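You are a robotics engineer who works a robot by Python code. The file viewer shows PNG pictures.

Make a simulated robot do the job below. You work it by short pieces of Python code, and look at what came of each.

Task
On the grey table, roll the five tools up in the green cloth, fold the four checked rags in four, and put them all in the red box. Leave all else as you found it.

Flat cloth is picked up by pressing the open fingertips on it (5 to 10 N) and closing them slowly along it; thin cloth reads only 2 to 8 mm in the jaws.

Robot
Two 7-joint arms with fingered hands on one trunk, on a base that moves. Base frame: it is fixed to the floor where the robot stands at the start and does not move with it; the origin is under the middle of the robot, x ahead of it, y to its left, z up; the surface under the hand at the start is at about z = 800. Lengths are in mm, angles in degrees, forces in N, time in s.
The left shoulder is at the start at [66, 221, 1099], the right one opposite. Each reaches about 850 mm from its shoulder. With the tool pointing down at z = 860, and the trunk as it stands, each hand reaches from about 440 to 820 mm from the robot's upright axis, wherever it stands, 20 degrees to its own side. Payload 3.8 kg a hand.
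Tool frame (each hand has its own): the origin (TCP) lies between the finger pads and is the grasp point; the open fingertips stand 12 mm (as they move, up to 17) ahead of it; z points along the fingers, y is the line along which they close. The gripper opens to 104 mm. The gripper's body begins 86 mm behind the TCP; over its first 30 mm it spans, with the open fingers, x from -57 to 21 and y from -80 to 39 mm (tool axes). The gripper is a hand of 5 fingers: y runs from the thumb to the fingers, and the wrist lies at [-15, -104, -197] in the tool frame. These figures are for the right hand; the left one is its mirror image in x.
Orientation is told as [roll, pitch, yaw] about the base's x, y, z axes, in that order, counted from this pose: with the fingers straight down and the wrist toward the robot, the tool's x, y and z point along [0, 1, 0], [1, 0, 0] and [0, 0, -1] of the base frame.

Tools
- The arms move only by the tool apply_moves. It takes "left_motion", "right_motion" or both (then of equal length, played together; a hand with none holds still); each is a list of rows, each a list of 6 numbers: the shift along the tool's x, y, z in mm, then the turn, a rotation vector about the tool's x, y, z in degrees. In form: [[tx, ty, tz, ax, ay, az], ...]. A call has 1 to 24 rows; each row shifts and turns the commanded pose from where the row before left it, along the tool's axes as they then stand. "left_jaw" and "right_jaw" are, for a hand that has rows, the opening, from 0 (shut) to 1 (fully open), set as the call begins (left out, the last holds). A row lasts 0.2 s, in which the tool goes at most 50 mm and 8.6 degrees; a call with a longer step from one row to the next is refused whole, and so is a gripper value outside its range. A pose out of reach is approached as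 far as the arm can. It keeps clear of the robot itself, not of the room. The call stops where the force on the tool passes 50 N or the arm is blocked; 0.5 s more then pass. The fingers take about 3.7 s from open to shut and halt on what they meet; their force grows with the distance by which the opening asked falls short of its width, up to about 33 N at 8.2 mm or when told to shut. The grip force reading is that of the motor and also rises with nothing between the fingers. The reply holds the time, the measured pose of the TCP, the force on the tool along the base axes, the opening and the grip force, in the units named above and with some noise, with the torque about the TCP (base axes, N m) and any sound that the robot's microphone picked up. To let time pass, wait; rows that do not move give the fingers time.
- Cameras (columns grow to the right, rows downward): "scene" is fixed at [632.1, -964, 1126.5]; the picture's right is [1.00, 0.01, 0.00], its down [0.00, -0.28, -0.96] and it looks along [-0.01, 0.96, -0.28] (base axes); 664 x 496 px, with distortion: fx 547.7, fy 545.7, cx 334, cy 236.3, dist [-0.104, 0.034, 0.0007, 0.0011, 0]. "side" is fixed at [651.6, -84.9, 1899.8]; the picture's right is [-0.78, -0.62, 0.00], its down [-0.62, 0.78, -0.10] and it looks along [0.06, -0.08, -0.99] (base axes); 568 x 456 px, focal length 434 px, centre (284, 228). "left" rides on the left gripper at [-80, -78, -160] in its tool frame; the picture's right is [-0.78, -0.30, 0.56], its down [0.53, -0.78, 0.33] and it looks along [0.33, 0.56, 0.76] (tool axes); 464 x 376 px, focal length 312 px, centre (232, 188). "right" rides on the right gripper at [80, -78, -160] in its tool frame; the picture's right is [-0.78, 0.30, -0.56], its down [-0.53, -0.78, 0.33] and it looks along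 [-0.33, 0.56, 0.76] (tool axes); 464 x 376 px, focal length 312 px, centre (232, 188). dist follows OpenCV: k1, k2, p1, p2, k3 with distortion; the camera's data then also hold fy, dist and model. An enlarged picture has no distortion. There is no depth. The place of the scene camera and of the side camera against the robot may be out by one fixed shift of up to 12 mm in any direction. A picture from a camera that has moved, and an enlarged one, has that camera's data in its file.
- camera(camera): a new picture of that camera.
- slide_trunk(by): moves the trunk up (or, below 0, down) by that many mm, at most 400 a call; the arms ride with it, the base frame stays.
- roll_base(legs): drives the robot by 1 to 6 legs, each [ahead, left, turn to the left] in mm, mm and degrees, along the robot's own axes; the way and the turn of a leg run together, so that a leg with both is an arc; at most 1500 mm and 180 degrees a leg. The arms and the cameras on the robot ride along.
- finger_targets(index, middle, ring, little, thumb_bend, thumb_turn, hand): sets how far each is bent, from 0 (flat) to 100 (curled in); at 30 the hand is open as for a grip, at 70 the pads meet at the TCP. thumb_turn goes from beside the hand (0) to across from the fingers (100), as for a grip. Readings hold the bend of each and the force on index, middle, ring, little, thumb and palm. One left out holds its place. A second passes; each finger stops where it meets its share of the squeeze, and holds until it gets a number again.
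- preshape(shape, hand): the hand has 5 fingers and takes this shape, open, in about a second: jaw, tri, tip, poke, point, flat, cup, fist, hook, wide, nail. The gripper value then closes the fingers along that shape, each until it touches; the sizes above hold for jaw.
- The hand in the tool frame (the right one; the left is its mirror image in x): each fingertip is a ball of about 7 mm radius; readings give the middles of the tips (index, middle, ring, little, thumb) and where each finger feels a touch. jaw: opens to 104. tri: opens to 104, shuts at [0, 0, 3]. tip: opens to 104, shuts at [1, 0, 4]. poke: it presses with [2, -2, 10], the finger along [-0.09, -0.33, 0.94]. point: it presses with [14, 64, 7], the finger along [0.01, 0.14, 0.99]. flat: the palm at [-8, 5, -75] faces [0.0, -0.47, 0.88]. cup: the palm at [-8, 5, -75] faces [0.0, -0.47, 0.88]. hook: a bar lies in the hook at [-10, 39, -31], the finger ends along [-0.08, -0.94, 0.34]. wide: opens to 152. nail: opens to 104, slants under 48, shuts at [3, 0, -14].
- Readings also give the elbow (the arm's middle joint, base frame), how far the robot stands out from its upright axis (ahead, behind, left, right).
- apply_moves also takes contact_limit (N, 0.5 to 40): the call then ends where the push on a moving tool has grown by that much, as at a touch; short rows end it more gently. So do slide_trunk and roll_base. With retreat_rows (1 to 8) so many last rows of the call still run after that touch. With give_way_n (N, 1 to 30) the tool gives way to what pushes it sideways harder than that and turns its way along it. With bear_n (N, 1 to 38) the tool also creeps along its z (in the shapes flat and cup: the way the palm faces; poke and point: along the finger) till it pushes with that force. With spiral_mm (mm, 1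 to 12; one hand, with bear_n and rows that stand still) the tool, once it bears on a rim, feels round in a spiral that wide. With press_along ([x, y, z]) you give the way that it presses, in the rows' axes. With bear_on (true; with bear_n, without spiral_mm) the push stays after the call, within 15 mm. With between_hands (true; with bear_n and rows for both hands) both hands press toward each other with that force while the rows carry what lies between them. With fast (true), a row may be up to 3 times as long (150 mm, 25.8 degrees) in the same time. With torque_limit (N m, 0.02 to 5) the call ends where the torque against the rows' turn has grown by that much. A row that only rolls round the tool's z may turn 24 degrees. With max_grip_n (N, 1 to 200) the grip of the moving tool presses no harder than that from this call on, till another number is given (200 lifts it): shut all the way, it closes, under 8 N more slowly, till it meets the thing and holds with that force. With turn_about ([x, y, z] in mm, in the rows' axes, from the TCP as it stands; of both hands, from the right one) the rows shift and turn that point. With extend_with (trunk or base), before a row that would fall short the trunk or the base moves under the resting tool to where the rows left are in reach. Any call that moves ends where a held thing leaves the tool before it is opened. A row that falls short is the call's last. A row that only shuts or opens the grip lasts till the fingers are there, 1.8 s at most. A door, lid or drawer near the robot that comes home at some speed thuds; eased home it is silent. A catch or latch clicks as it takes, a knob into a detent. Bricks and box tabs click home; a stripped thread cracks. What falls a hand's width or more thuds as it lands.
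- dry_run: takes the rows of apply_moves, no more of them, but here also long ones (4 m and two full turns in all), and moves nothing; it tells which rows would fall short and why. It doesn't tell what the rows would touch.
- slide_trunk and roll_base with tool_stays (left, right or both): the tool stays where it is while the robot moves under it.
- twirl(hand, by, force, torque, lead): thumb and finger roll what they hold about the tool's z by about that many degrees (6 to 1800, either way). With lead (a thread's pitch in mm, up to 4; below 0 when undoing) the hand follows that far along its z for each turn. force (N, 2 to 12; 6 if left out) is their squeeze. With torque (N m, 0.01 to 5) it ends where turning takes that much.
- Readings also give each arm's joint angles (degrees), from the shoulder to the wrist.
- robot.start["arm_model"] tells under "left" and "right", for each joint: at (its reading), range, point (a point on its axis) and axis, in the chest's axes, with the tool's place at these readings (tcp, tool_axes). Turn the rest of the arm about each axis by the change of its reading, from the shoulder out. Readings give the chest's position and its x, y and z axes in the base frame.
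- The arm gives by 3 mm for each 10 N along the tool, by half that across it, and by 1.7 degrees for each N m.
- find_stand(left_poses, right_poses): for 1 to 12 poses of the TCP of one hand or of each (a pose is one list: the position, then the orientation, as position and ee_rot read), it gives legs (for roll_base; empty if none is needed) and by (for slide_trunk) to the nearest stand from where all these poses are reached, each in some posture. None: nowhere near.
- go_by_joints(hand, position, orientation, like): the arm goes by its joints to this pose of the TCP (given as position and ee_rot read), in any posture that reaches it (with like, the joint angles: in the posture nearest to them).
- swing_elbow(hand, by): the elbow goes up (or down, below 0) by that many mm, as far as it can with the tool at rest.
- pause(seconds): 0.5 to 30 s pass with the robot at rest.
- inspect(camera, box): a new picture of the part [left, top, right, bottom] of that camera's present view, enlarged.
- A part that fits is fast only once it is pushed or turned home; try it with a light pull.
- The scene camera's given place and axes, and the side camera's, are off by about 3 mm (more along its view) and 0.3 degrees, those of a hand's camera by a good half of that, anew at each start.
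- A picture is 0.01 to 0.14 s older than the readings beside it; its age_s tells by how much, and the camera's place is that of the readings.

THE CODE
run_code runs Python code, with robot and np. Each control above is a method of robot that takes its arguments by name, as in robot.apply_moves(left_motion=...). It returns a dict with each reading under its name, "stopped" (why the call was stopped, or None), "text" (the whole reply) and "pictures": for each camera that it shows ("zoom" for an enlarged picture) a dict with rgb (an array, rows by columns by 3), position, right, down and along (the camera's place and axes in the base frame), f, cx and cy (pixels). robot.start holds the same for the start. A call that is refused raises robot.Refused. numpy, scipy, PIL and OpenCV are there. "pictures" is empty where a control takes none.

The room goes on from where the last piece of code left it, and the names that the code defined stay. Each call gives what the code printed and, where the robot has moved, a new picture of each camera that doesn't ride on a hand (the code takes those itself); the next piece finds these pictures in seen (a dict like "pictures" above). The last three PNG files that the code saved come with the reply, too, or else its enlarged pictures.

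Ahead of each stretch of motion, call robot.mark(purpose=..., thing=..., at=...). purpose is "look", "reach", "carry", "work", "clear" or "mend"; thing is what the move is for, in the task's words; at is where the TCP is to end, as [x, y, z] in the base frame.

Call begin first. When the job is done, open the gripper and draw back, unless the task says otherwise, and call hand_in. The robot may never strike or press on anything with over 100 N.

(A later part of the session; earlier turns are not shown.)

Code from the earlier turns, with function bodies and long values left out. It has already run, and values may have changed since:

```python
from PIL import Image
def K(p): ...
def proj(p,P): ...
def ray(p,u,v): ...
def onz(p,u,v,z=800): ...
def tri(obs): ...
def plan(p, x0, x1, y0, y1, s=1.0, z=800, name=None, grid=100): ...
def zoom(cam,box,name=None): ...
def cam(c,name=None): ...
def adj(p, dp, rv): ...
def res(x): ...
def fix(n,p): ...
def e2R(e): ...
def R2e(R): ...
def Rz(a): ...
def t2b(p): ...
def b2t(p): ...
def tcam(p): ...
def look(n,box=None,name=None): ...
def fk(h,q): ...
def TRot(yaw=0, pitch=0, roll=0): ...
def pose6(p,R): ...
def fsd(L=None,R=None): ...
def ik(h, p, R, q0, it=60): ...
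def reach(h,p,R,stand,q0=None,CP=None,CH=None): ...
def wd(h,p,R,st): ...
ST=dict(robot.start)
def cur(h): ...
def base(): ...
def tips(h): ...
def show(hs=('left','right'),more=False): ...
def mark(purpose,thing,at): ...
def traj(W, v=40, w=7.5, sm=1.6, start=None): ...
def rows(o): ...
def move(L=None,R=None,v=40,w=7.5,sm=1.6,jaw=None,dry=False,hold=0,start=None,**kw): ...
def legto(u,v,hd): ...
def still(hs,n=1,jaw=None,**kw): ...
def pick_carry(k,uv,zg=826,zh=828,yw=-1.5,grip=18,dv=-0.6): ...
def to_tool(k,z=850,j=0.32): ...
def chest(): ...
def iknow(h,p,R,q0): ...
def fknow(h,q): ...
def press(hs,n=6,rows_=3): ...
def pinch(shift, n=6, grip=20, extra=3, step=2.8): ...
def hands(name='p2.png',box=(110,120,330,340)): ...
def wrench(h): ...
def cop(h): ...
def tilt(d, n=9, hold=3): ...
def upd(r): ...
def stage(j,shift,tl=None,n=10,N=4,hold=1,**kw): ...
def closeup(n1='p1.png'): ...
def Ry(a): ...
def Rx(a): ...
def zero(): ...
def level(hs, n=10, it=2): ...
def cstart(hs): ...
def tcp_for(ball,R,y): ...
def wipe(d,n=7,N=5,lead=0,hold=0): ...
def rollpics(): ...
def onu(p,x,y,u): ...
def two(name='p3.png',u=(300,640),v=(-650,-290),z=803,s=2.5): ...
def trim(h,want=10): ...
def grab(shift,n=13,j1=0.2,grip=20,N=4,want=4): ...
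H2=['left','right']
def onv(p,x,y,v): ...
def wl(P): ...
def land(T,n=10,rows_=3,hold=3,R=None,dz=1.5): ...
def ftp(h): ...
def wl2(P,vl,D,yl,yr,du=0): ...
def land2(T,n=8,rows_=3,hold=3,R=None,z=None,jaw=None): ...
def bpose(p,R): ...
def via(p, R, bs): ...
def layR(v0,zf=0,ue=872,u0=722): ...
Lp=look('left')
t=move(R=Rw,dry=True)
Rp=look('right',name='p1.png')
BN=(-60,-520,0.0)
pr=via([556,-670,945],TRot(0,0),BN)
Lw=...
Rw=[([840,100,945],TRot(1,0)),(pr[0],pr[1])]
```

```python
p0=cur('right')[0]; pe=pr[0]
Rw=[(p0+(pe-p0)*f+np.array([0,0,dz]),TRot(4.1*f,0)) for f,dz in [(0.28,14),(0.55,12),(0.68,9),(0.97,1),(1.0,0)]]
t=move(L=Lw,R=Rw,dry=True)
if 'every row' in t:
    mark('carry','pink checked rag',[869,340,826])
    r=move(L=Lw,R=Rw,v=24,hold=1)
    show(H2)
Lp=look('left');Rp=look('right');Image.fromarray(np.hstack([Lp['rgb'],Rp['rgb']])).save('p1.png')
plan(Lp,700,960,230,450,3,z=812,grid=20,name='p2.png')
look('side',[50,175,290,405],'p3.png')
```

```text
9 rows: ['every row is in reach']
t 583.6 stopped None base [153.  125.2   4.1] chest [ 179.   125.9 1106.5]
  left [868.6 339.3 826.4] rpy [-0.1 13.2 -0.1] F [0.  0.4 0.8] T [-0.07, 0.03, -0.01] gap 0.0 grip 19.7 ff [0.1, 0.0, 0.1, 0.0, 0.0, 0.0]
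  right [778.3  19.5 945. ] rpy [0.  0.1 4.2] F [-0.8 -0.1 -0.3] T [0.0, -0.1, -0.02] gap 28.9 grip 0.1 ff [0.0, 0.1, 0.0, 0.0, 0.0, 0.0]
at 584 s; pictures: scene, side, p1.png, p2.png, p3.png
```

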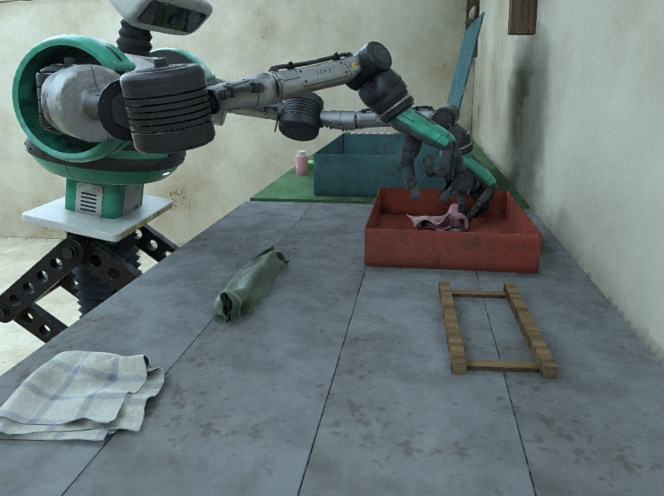

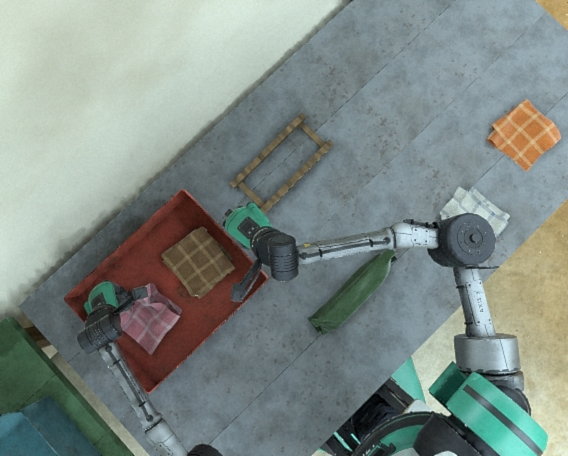

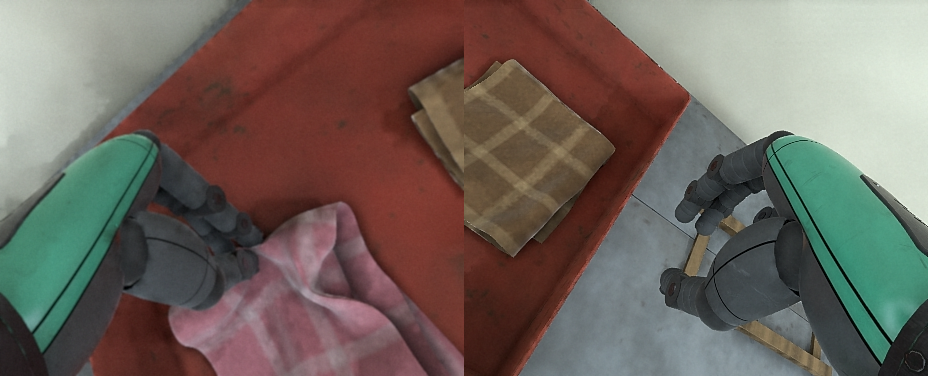

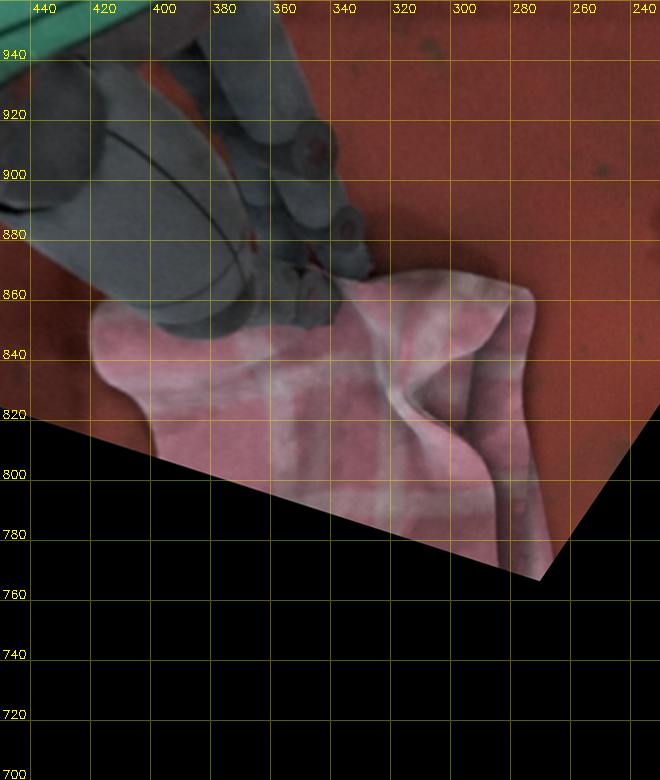

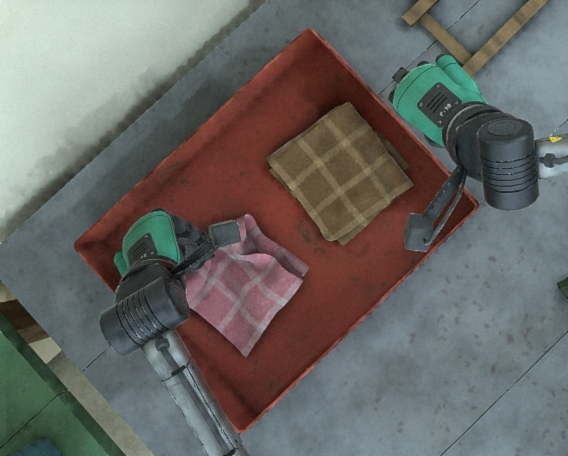

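```python
mark('clear','pink checked rag',[860,335,890])
r=move(L=[([869,339.4,828],None)],v=2,jaw=0.28,hold=1)
Lw=[([879,339,832],Ry(11)@TRot(0,0)),([887,339,848],Ry(8)@TRot(0,0)),([872,338,890],Ry(3)@TRot(0,0))]
t=move(L=Lw,dry=True)
if 'every row' in t:
    r=move(L=Lw,v=16)
show(H2)
Lp=look('left',name='p1.png')
look('scene',[385,185,505,255],'p2.png')
look('side',[100,270,210,370],'p3.png')
```

```text
4 rows: ['every row is in reach']
t 586.9 stopped None base [153.  125.2   4.1] chest [ 178.7  125.7 1107.4]
  left [872.1 337.9 890.1] rpy [0.2 3.2 0.1] F [-0.1  0.5  0.3] T [-0.07, -0.0, -0.04] gap 31.2 grip 0.2 ff [0.1, 0.0, 0.1, 0.0, 0.0, 0.1]
  right [778.3  19.4 945. ] rpy [0.  0.1 4.2] F [-0.2  0.1 -0.4] T [-0.02, -0.04, -0.02] gap 28.9 grip 0.1 ff [0.0, 0.0, 0.1, 0.0, 0.1, 0.0]
at 587 s; pictures: scene, side, p1.png, p2.png, p3.png
```

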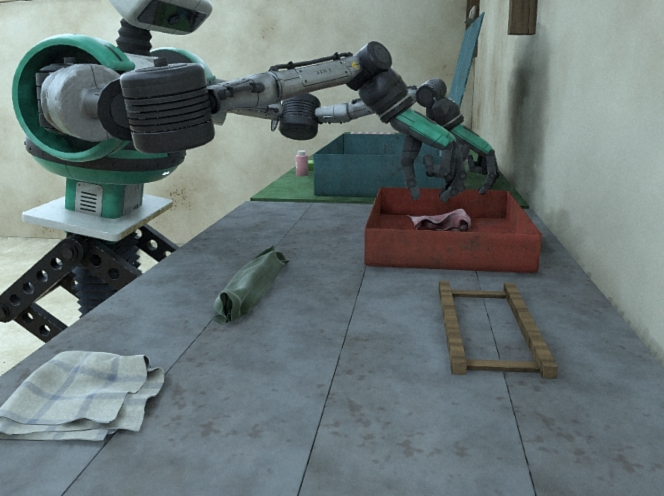

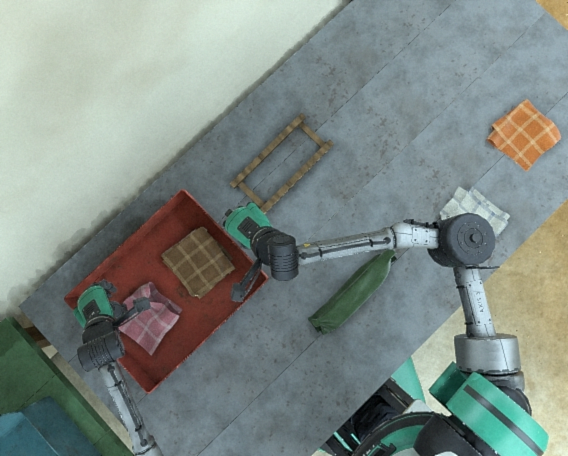

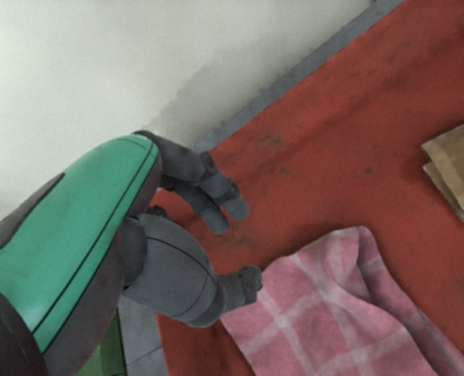

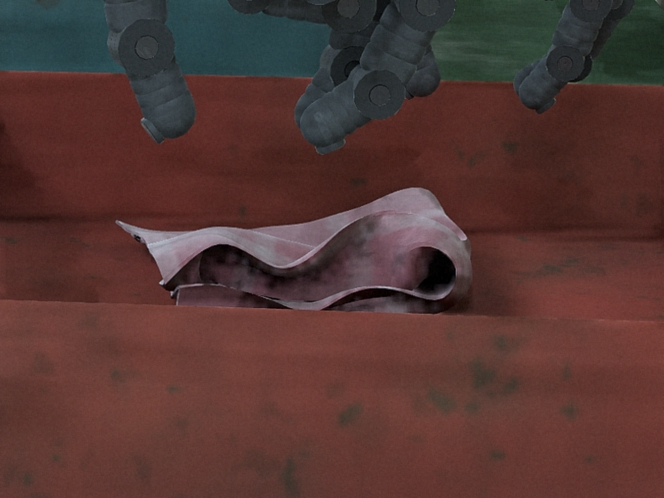

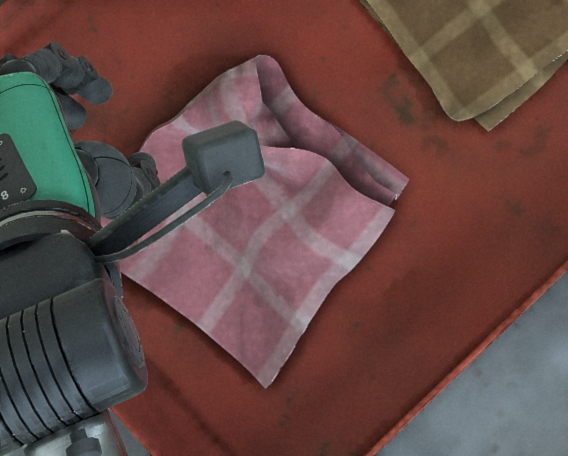

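```python
pl=via([366,-420,935],TRot(0,0),BN); print(pl[0],legto(*BN))
Lw=[([830,330,935],TRot(1,0)),(pl[0],pl[1])]
t=move(L=Lw,dry=True)
if 'every row' in t:
    mark('reach','white and orange checked rags',[366,-420,935])
    r=move(L=Lw,v=42,jaw=0.42)
    S0=look('side',[50,175,290,405],'p1.png')
    if not r['stopped']:
        r=upd(robot.roll_base(legs=[legto(*BN)])); print(r['stopped']); show(H2,True)
Lp=look('left');Rp=look('right')
plan(Lp,320,540,-530,-320,3,z=812,grid=20,name='p2.png')
plan(Rp,400,620,-780,-560,3,z=806,grid=20,name='p3.png')
```

```text
[570.8 255.4 935. ] [-236.0, -637.3, -4.1]
10 rows: ['every row is in reach']
None
t 594.2 stopped None base [ -63.  -531.5    0.9] chest [ -34.6 -533.7 1106.8]
  left [ 364.4 -425.7  933.9] rpy [-0.1 -0.4  0.5] F [-0.3  0.5  0.8] T [-0.06, 0.03, -0.03] gap 44.2 grip 0.0 ff [0.0, 0.0, 0.0, 0.0, 0.1, 0.1]
    tips [[-8.7, 28.2, 4.2], [8.6, 28.4, 3.6], [25.0, -6.9, -55.3], [37.6, -8.2, -62.2], [0.9, -30.0, 2.6]] q [69.5, 45.8, -53.2, 138.5, 45.5, -105.6, 70.4] elbow [ 195.1 -115.3  998. ]
  right [ 557.1 -675.2  945. ] rpy [0.  0.  0.8] F [-0.3 -0.3  0.1] T [0.04, -0.01, 0.01] gap 28.9 grip 0.0 ff [0.1, 0.0, 0.0, 0.1, 0.1, 0.0]
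    tips [[8.2, 22.1, 3.2], [-9.0, 21.3, 3.6], [-25.4, -7.5, -55.6], [-35.3, -8.1, -62.1], [0.4, -21.8, 2.6]] q [98.3, 44.8, -79.3, 98.2, 59.5, -76.5, 54.4] elbow [ 238.  -935.5 1093. ]
at 594 s; pictures: scene, side, p1.png, p2.png, p3.png
```

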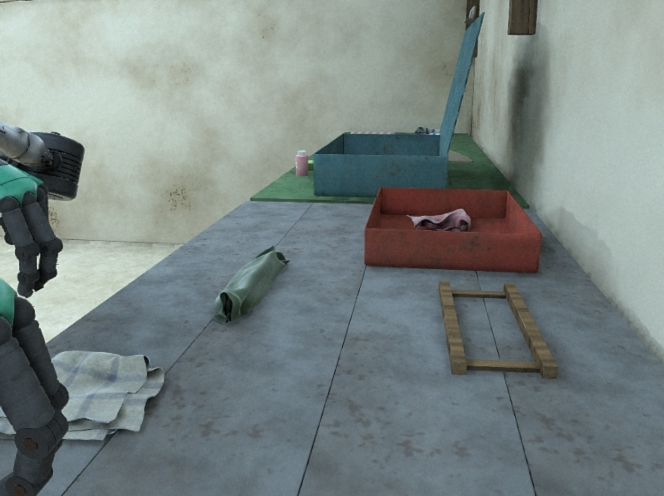

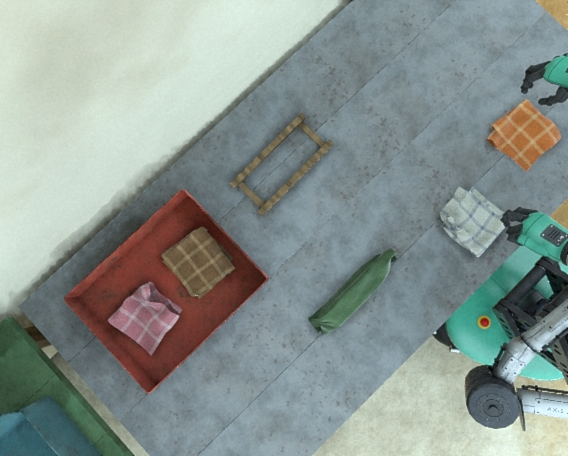

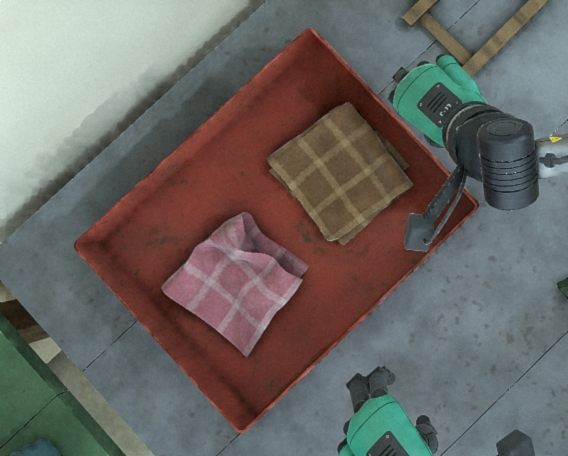

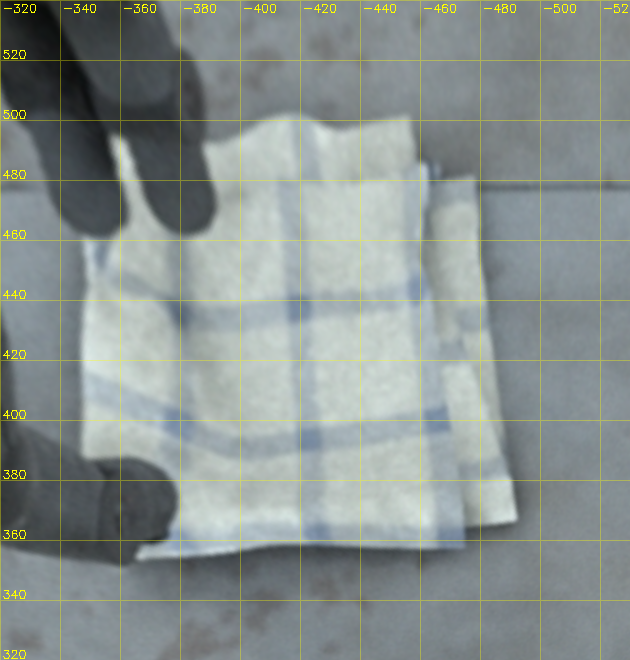

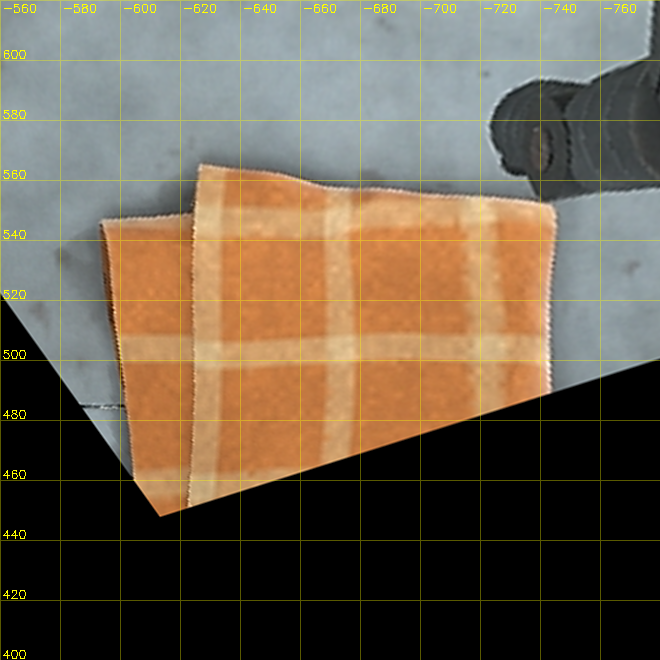

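```python
RL=TRot(-1,8); RRr=TRot(-3,-4)
Lw=[([363,-416,858],RL)]; Rw=[([551,-675,858],RRr)]
t=move(L=Lw+[([363,-416,812],RL)],R=Rw+[([551,-675,816],RRr)],dry=True)
if 'every row' in t:
    mark('reach','white and orange checked rags',[363,-416,812])
    r=move(L=Lw,R=Rw,v=30,jaw={'left':0.35,'right':0.29})
    zero()
    land2({'left':[363,-416],'right':[551,-675]},n=7,rows_=3,hold=4,R={'left':RL,'right':RRr},z={'left':816,'right':818})
    closeup('p1.png')
    d={h:trim(h,0) for h in H2}
```

```text
5 rows: ['every row is in reach']
t 597.6 stopped None base [ -63.  -531.4    0.9] chest [ -35.2 -533.  1106.8]
  left [ 363.  -415.8  817.3] rpy [ 0.1 -7.9 -1. ] F [-0.7  0.8  0.9] T [-0.09, -0.0, -0.05] gap 35.5 grip 0.1 ff [0.0, 0.0, 0.1, 0.0, 0.1, 0.0]
  right [ 551.3 -674.1  815.6] rpy [ 0.1  3.6 -3.4] F [-1.2 -1.1  7.9] T [0.09, -0.21, 0.0] gap 30.9 grip 0.0 ff [6.8, 0.1, 0.0, 0.0, 0.0, 0.0]
left (np.float64(-0.1), array([-89.,  75.])) [[388.6, -423.7, 817.2], [388.4, -407.0, 817.3], [337.6, -414.4, 811.0]]
right (np.float64(8.3), array([17., 12.])) [[572.9, -667.4, 810.9], [573.0, -684.3, 809.8], [527.9, -672.2, 814.3]]
  press left -0.1 [-89.  75.] z 817.3 ff [0.0, 0.0, 0.1, 0.0, 0.1, 0.0] trim 0.35
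  press right 8.3 [17. 12.] z 815.6 ff [6.8, 0.1, 0.0, 0.0, 0.0, 0.0] trim 0.17
at 598 s; pictures: scene, side, p1.png
```

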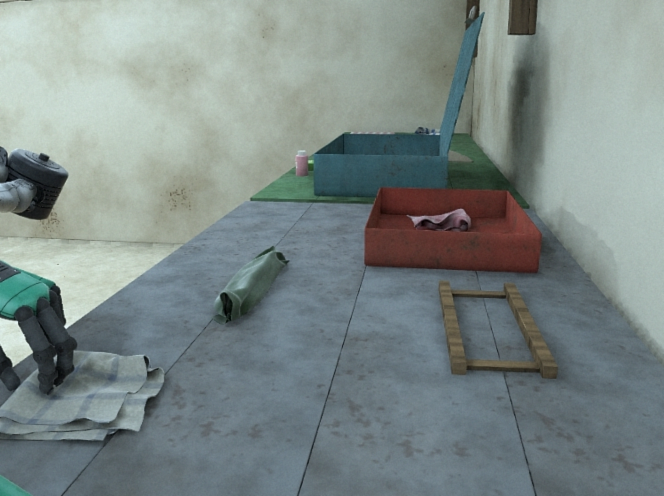

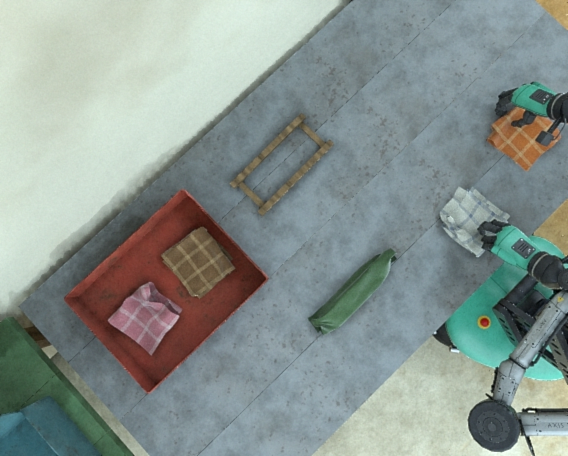

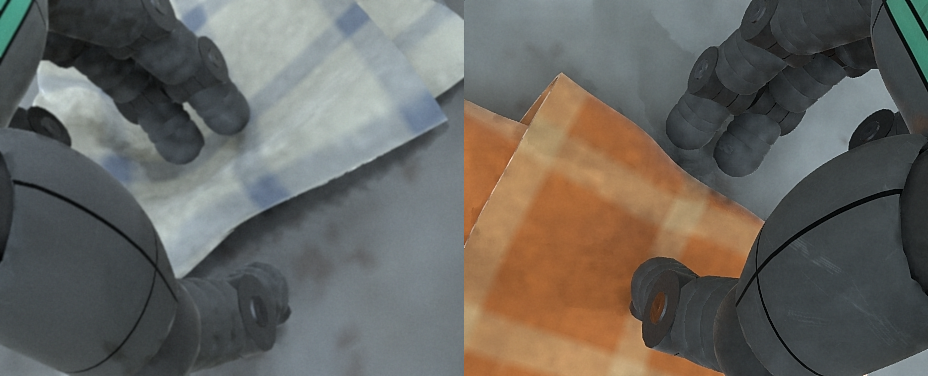

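```python
r=upd(robot.apply_moves(left_motion=[[0,0,2.5,0,0,0],[0,0,2,0,0,0]]+[[0]*6]*4,right_motion=[[0,0,0,-1.0,0,0]]+[[0]*6]*5,bear_n=7))
show(H2)
for h in H2: print(h,cop(h),tips(h)[[0,1,4]].round(1).tolist())
closeup('p1.png')
```

```text
t 599.3 stopped None base [ -63.1 -531.3    0.9] chest [ -35.8 -532.9 1106.8]
  left [ 363.3 -416.4  814.4] rpy [-0.  -7.8 -1.1] F [-1.7  1.5  7.2] T [-0.09, 0.22, -0.08] gap 34.7 grip 0.2 ff [0.1, 0.1, 0.0, 0.0, 6.4, 0.0]
  right [ 550.2 -674.2  815.6] rpy [ 0.4  2.8 -3.4] F [-1.  -0.2  6.9] T [0.08, -0.08, 0.02] gap 30.7 grip 0.0 ff [4.2, 0.0, 0.0, 0.0, 0.0, 0.0]
left (np.float64(6.2), array([ -8., -29.])) [[388.9, -424.4, 814.3], [388.7, -407.7, 814.3], [337.8, -415.0, 808.2]]
right (np.float64(7.3), array([17., -4.])) [[573.3, -666.4, 811.0], [571.5, -684.9, 810.4], [526.9, -672.3, 813.9]]
at 599 s; pictures: scene, side, p1.png
```

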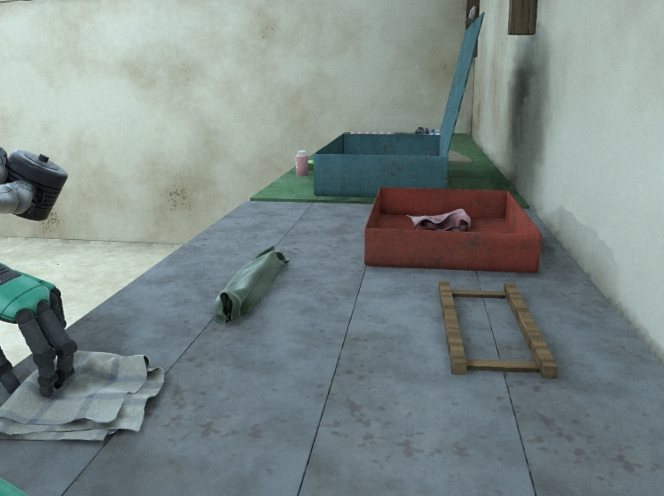

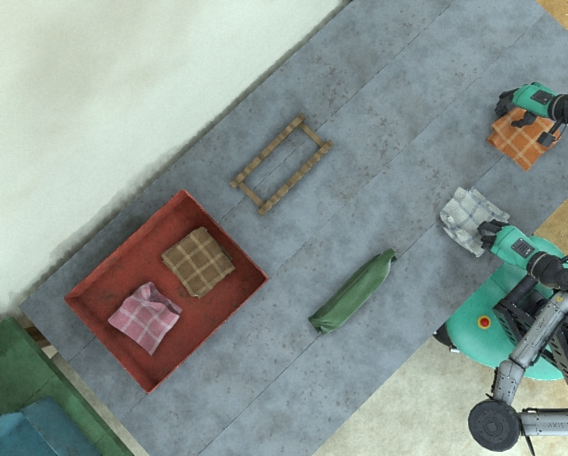

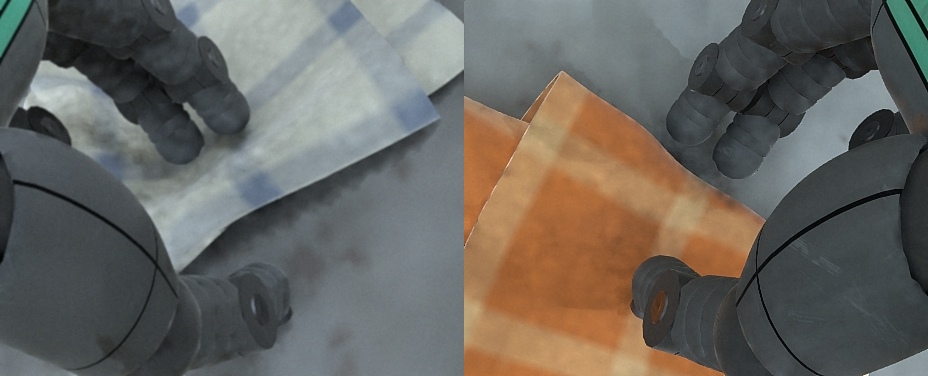

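```python
tilt({'left':-2.4},n=7,hold=3)
print(cop('left'),ST['left_finger forces'],tips('left')[[0,1,4]].round(1).tolist())
if ST['left_finger forces'][4]<5.5:
    stage(0,{'left':[3,0,0],'right':[-3,0,0]},n=6,N=3,hold=6,max_grip_n=20)
closeup('p1.png')
```

```text
(np.float64(5.1), array([ -9., -32.])) [0.0, 0.0, 0.0, 0.1, 5.5, 0.1] [[389.2, -424.0, 811.5], [389.1, -407.3, 811.6], [336.5, -416.6, 807.1]]
at 600 s; pictures: scene, side, p1.png
```

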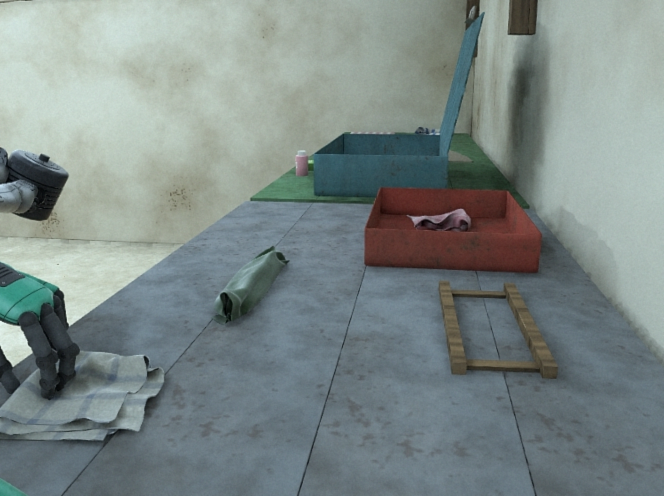

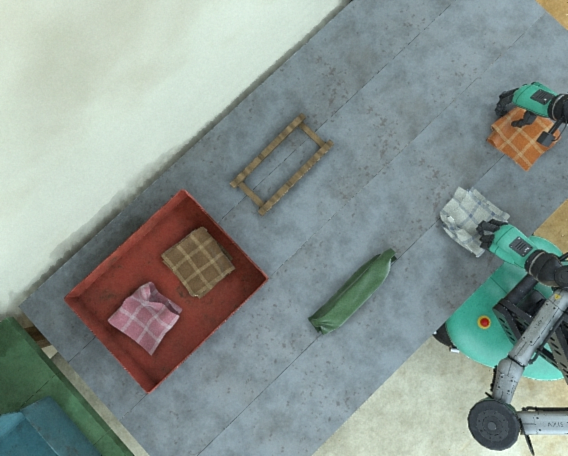

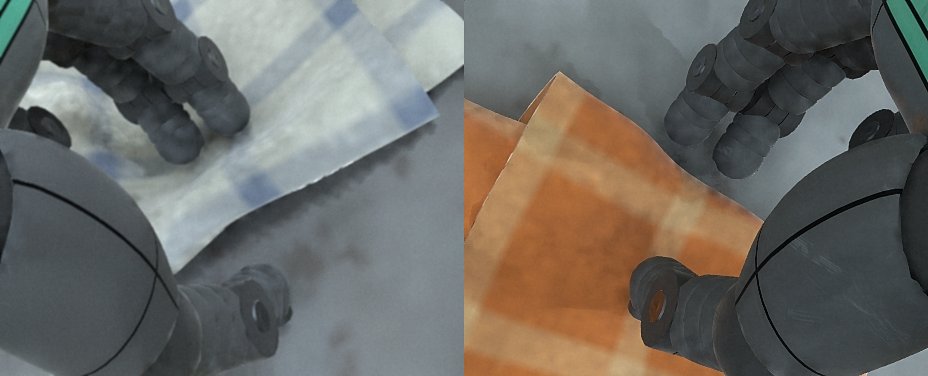

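```python
stage(0,{'left':[3,0,0],'right':[-3,0,0]},{'left':-1.7},n=6,N=3,hold=6,max_grip_n=20)
closeup('p1.png')
```

```text
t 602.8 stopped None base [ -63.  -531.4    0.9] chest [ -35.5 -533.3 1106.8]
  left [ 367.1 -416.2  812.9] rpy [ 0.2 -4.2 -1.2] F [-0.7  1.3  6.1] T [-0.02, 0.04, -0.04] gap 0.0 grip 20.0 ff [0.0, 0.0, 0.0, 0.1, 0.0, 0.1]
  right [ 547.8 -674.9  816.6] rpy [-0.   2.7 -3.4] F [-0.4 -1.4  6.5] T [0.03, -0.04, 0.0] gap 0.0 grip 20.4 ff [0.0, 0.0, 0.0, 0.0, 0.0, 0.0]
left (np.float64(5.1), array([ 6., -1.])) None [[-9.5, 1.0, 4.4], [5.6, 2.8, 4.1], [-1.5, -11.9, 3.6]]
right (np.float64(6.9), array([10., -9.])) None [[8.1, 1.1, 3.5], [-5.8, 2.9, 3.7], [-0.3, -12.9, 2.8]]
at 603 s; pictures: scene, side, p1.png
```

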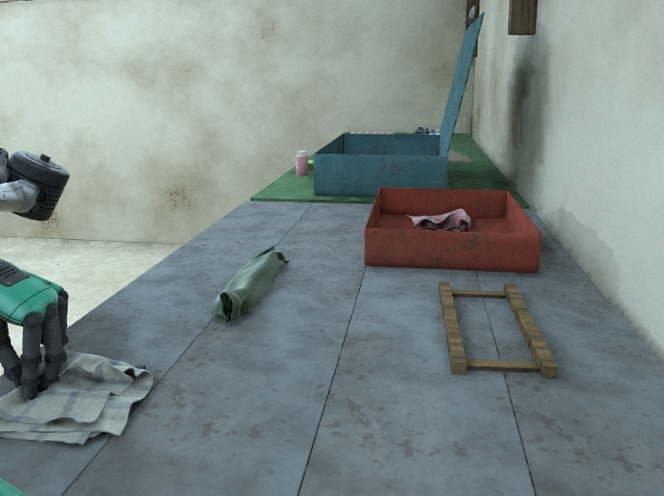

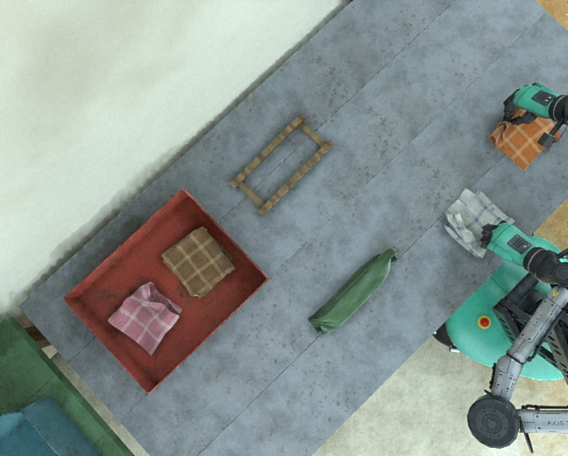

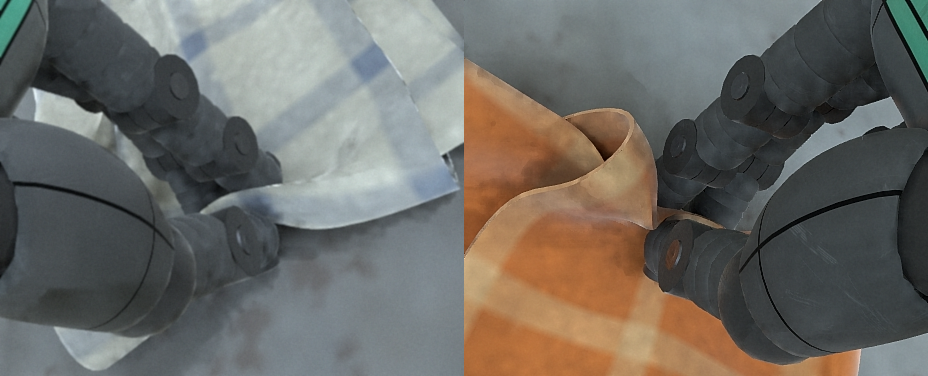

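```python
mark('carry','white and orange checked rags',[420,-416,1000])
st=cstart(H2)
r=move(L=[([368,-416,830],None),([385,-416,880],TRot(-1,2))],R=[([547,-675,834],None),([532,-675,884],TRot(-3,-1))],v=16,start=st)
show(H2)
Lp=look('left');Rp=look('right');Image.fromarray(np.hstack([Lp['rgb'],Rp['rgb']])).save('p1.png')
look('scene',[0,300,200,460],'p2.png'); look('side',[420,80,568,270],'p3.png')
```

```text
t 605.5 stopped None base [ -63.  -531.4    0.9] chest [ -34.1 -532.9 1106.7]
  left [ 385.2 -415.7  880.6] rpy [-0.3 -2.  -1. ] F [-0.2  0.5  0.6] T [-0.05, 0.02, -0.03] gap 0.0 grip 20.1 ff [0.0, 0.1, 0.0, 0.0, 0.0, 0.0]
  right [ 532.4 -674.6  885.2] rpy [ 0.2  1.3 -3. ] F [-0.2 -0.2 -0.3] T [0.01, -0.02, 0.0] gap 0.0 grip 20.3 ff [0.0, 0.0, 0.1, 0.1, 0.0, 0.1]
at 606 s; pictures: scene, side, p1.png, p2.png, p3.png
```

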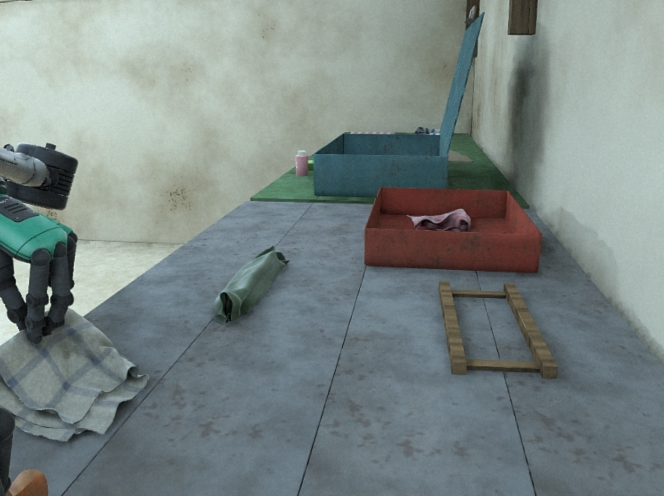

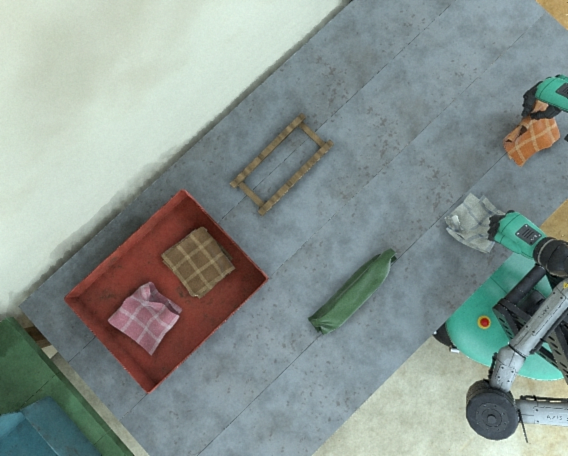

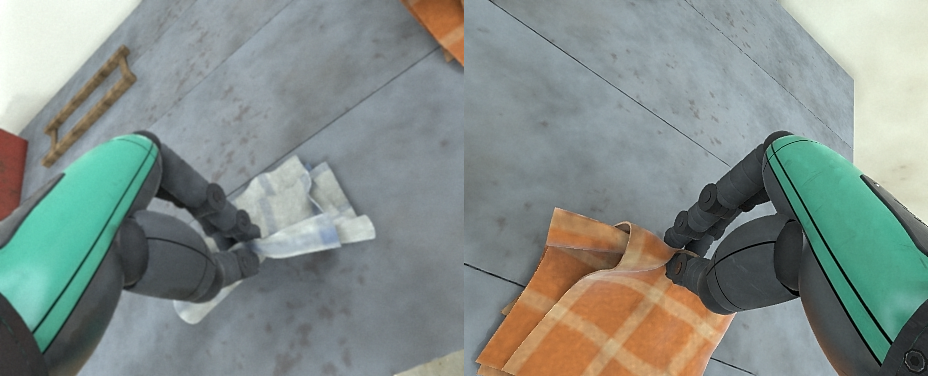

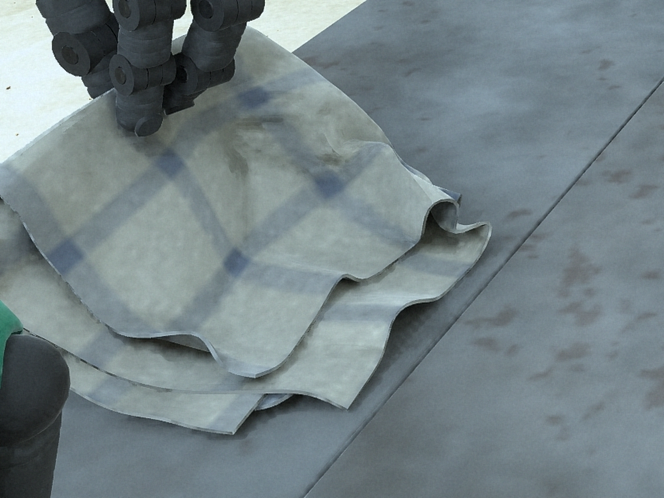

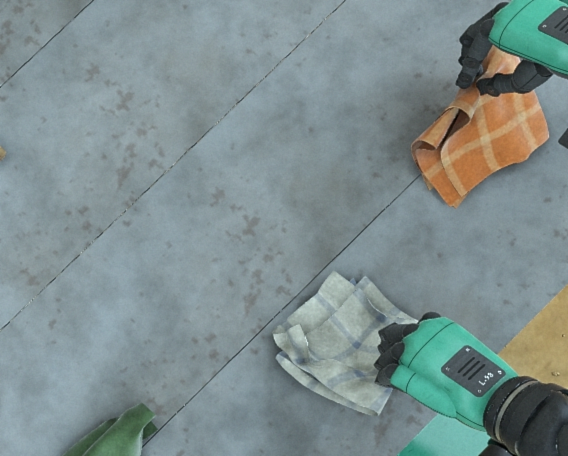

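```python
Sz=look('side',[490,90,568,175],'p1.png')
Rq=look('right',[40,180,250,350],'p2.png')
Lq=look('left',[200,140,400,290],'p3.png')
Sf=look('side',[420,80,568,270])
print(tri([(Sf,413,147),(Rp,91,208)]))
```

```text
(array([ 520.5, -594.6,  859.1]), [array([ 0.1, -3.9]), array([-7. ,  2.8])])
at 606 s; pictures: p1.png, p2.png, p3.png
```

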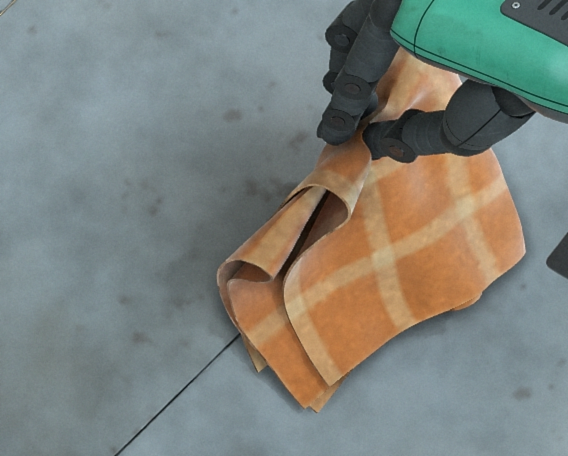

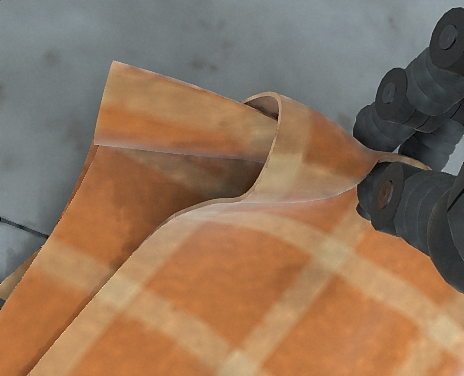

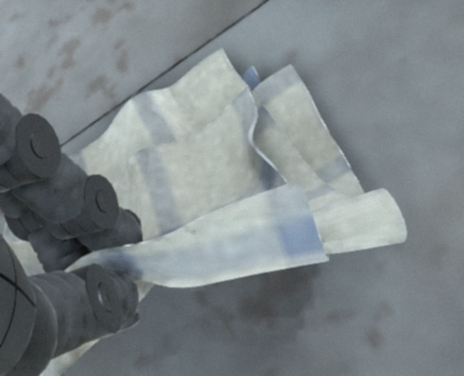

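```python
r=move(L=[([410,-414,935],TRot(-1,0)),([432,-405,985],TRot(-2,0))],R=[([515,-673,935],TRot(-3,0)),([508,-660,985],TRot(-3,0))],v=24)
show(H2)
Lp=look('left',[140,130,420,376]);Rp=look('right',[44,130,324,376]);Image.fromarray(np.hstack([Lp['rgb'],Rp['rgb']])).save('p1.png')
look('scene',[0,200,300,496],'p2.png'); look('side',[420,60,568,270],'p3.png')
```

```text
t 607.4 stopped None base [ -63.  -531.4    0.9] chest [ -34.1 -532.9 1106.9]
  left [ 432.5 -405.5  984.2] rpy [-0.1  0.2 -1.7] F [-0.2  0.6  0.1] T [-0.08, -0.0, -0.03] gap 0.0 grip 19.6 ff [0.0, 0.1, 0.1, 0.1, 0.0, 0.0]
  right [ 508.2 -659.7  984.4] rpy [ 0.   0.1 -2.9] F [-0.6  0.1 -0.4] T [-0.02, -0.08, -0.03] gap 0.0 grip 19.8 ff [0.0, 0.0, 0.1, 0.1, 0.0, 0.0]
at 610 s; pictures: scene, side, p1.png, p2.png, p3.png
```

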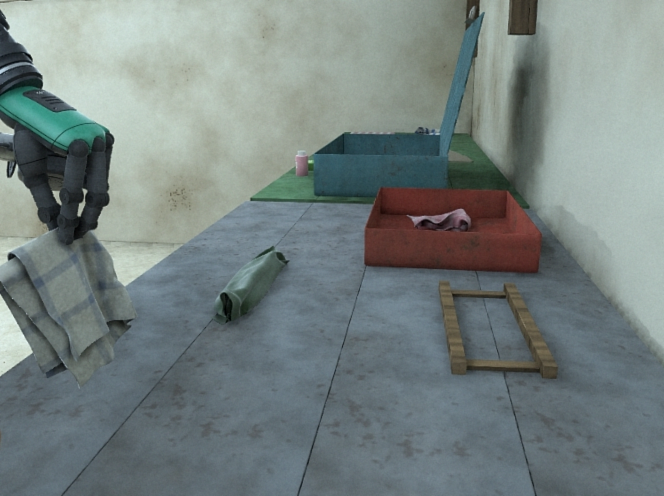

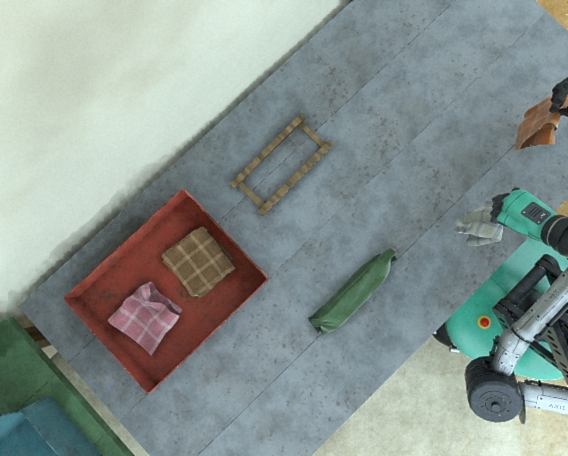

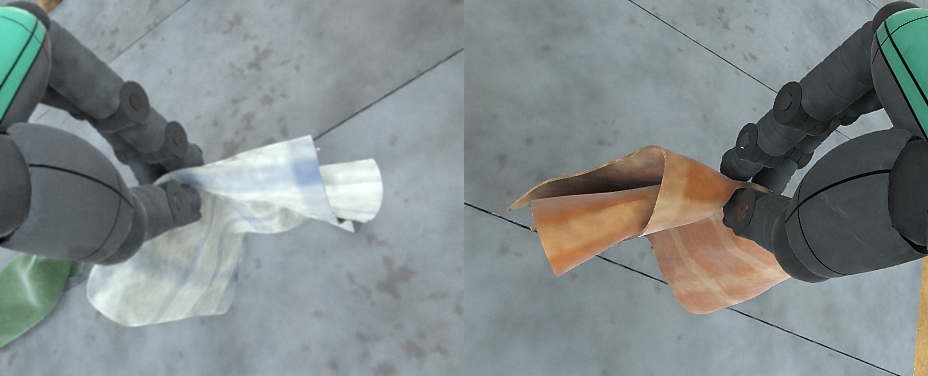

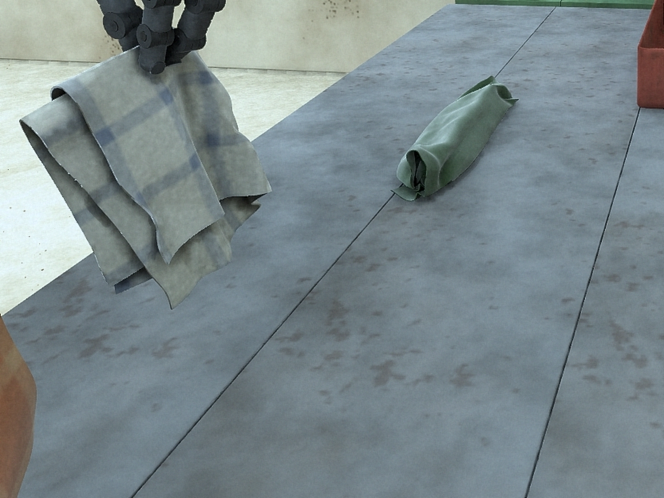

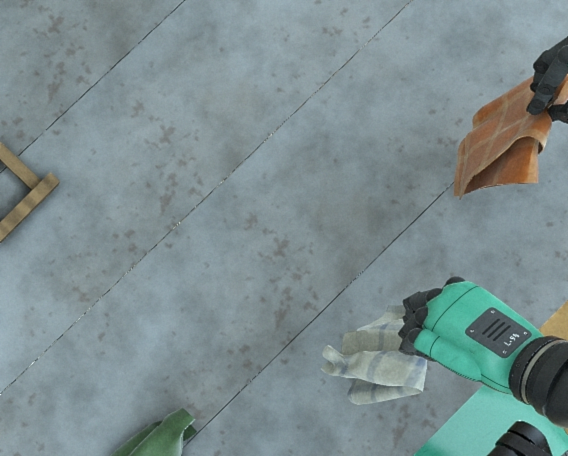

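```python
Sc=look('scene',[0,200,300,496]); Sd=look('side',[420,60,568,270])
for nm,p,v in [('hem far-left',(270,190),-350),('hem right low',(172,308),-465),('hem right outer top',(167,263),-455),('hem right near',(117,293),-480),('spine right inner',(20,120),-480),('spine right outer',(52,92),-465),('spine left',(195,52),-345)]:
    print(nm,onv(Sc,*p,v).round(0))
print(tri([(Sc,270,190),(Sd,327,347)]))
for nm,p in [('a',(327,347)),('b',(322,372)),('c',(352,400)),('d',(345,333)),('e',(398,307))]: print(nm,onz(Sd,*p,850).round(0))
print('orange',[onz(Sd,*p,850).round(0).tolist() for p in [(457,195),(459,142)]],onz(Sd,538,182,950).round(0))
Sb=look('side',[50,175,290,405]); plan(Sb,660,980,40,450,2.2,z=815,grid=20,name='p1.png')
```

```text
hem far-left [ 457. -350.  873.]
hem right low [ 458. -465.  852.]
hem right outer top [ 451. -455.  875.]
hem right near [ 437. -480.  869.]
spine right inner [ 398. -480.  967.]
spine right outer [ 406. -465.  978.]
spine left [ 412. -345.  968.]
(array([ 464.5, -362.7,  879.2]), [array([-0.6, -0.1]), array([-0.3, -0.1])])
a [ 459. -374.  850.]
b [ 443. -350.  850.]
c [ 398. -351.  850.]
d [ 456. -400.  850.]
e [ 436. -464.  850.]
orange [[479.0, -605.0, 850.0], [520.0, -652.0, 850.0]] [ 448. -616.  950.]
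at 610 s; pictures: p1.png
```

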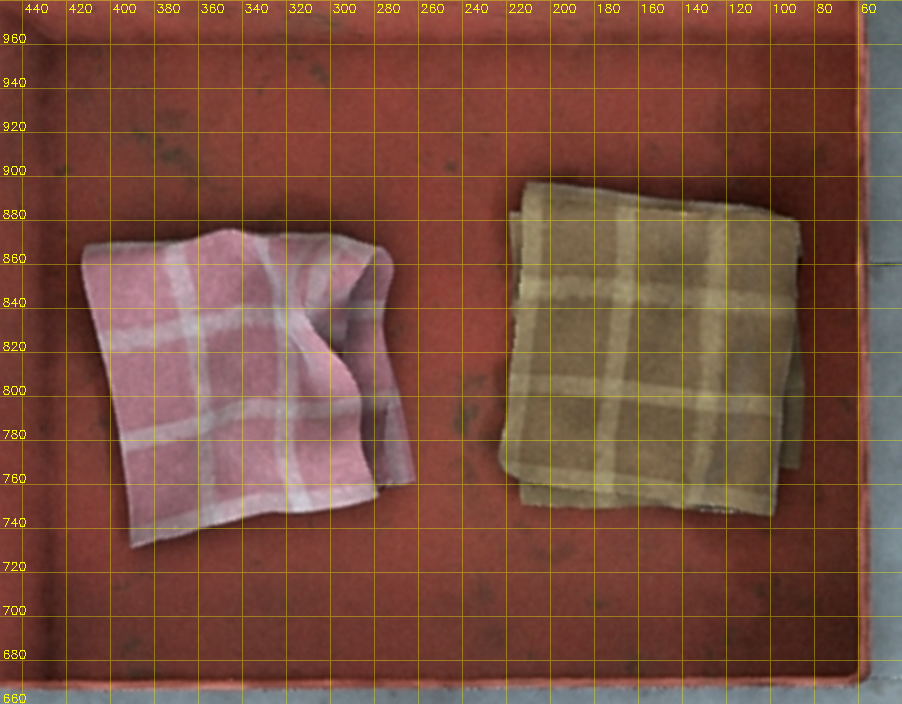

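```python
BS=(146,130,4.6)
pl=via([726,385,1052],TRot(-1,0),BS); pr=via([738,152,1052],TRot(-2,0),BS)
print(pl[0],pr[0],legto(*BS))
Lw=[(pl[0],pl[1])]; Rw=[(pr[0],pr[1])]
t=move(L=Lw,R=Rw,dry=True)
if 'every row' in t:
    mark('carry','white and orange checked rags',[738,152,1052])
    r=move(L=Lw,R=Rw,v=32)
    if not r['stopped']:
        r=upd(robot.roll_base(legs=[legto(*BS)])); print(r['stopped']); show(H2,True)
Lp=look('left');Rp=look('right');Image.fromarray(np.hstack([Lp['rgb'],Rp['rgb']])).save('p1.png')
Sc=look('scene',[300,100,560,300],'p2.png')
Sb=look('side',[50,175,290,420],'p3.png')
```

```text
[ 532.2 -314.4 1052. ] [ 529.1 -547.7 1052. ] [240.6, 650.7, 3.7]
6 rows: ['every row is in reach']
None
t 616.5 stopped None base [146.7 147.    5.2] chest [ 172.4  151.  1107.1]
  left [ 721.4  411.2 1052. ] rpy [ 0.   0.  -0.3] F [-0.4  0.5  0.6] T [-0.05, 0.02, -0.04] gap 0.0 grip 20.1 ff [0.0, 0.1, 0.1, 0.0, 0.0, 0.0]
    tips [[-10.4, 2.0, 4.0], [7.3, 1.9, 4.8], [25.3, -3.9, -64.6], [36.8, -5.0, -71.8], [-1.5, -11.9, 3.6]] q [84.7, 43.1, -42.2, 97.6, 57.4, -96.6, 31.7] elbow [ 397.4  579.6 1056. ]
  right [ 734.8  178.  1051.4] rpy [-0.1 -0.2 -1.5] F [-0.1  0.2 -0.3] T [-0.04, -0.01, -0.04] gap 0.0 grip 20.0 ff [0.0, 0.0, 0.0, 0.0, 0.0, 0.0]
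    tips [[8.9, 0.3, 3.9], [-8.5, 3.1, 4.1], [-24.6, -4.7, -65.2], [-36.8, -5.9, -70.1], [0.7, -12.1, 3.7]] q [109.3, 22.3, -75.5, 89.0, 61.3, -95.6, 67.8] elbow [ 514.8 -123.9 1146. ]
at 620 s; pictures: scene, side, p1.png, p2.png, p3.png
```

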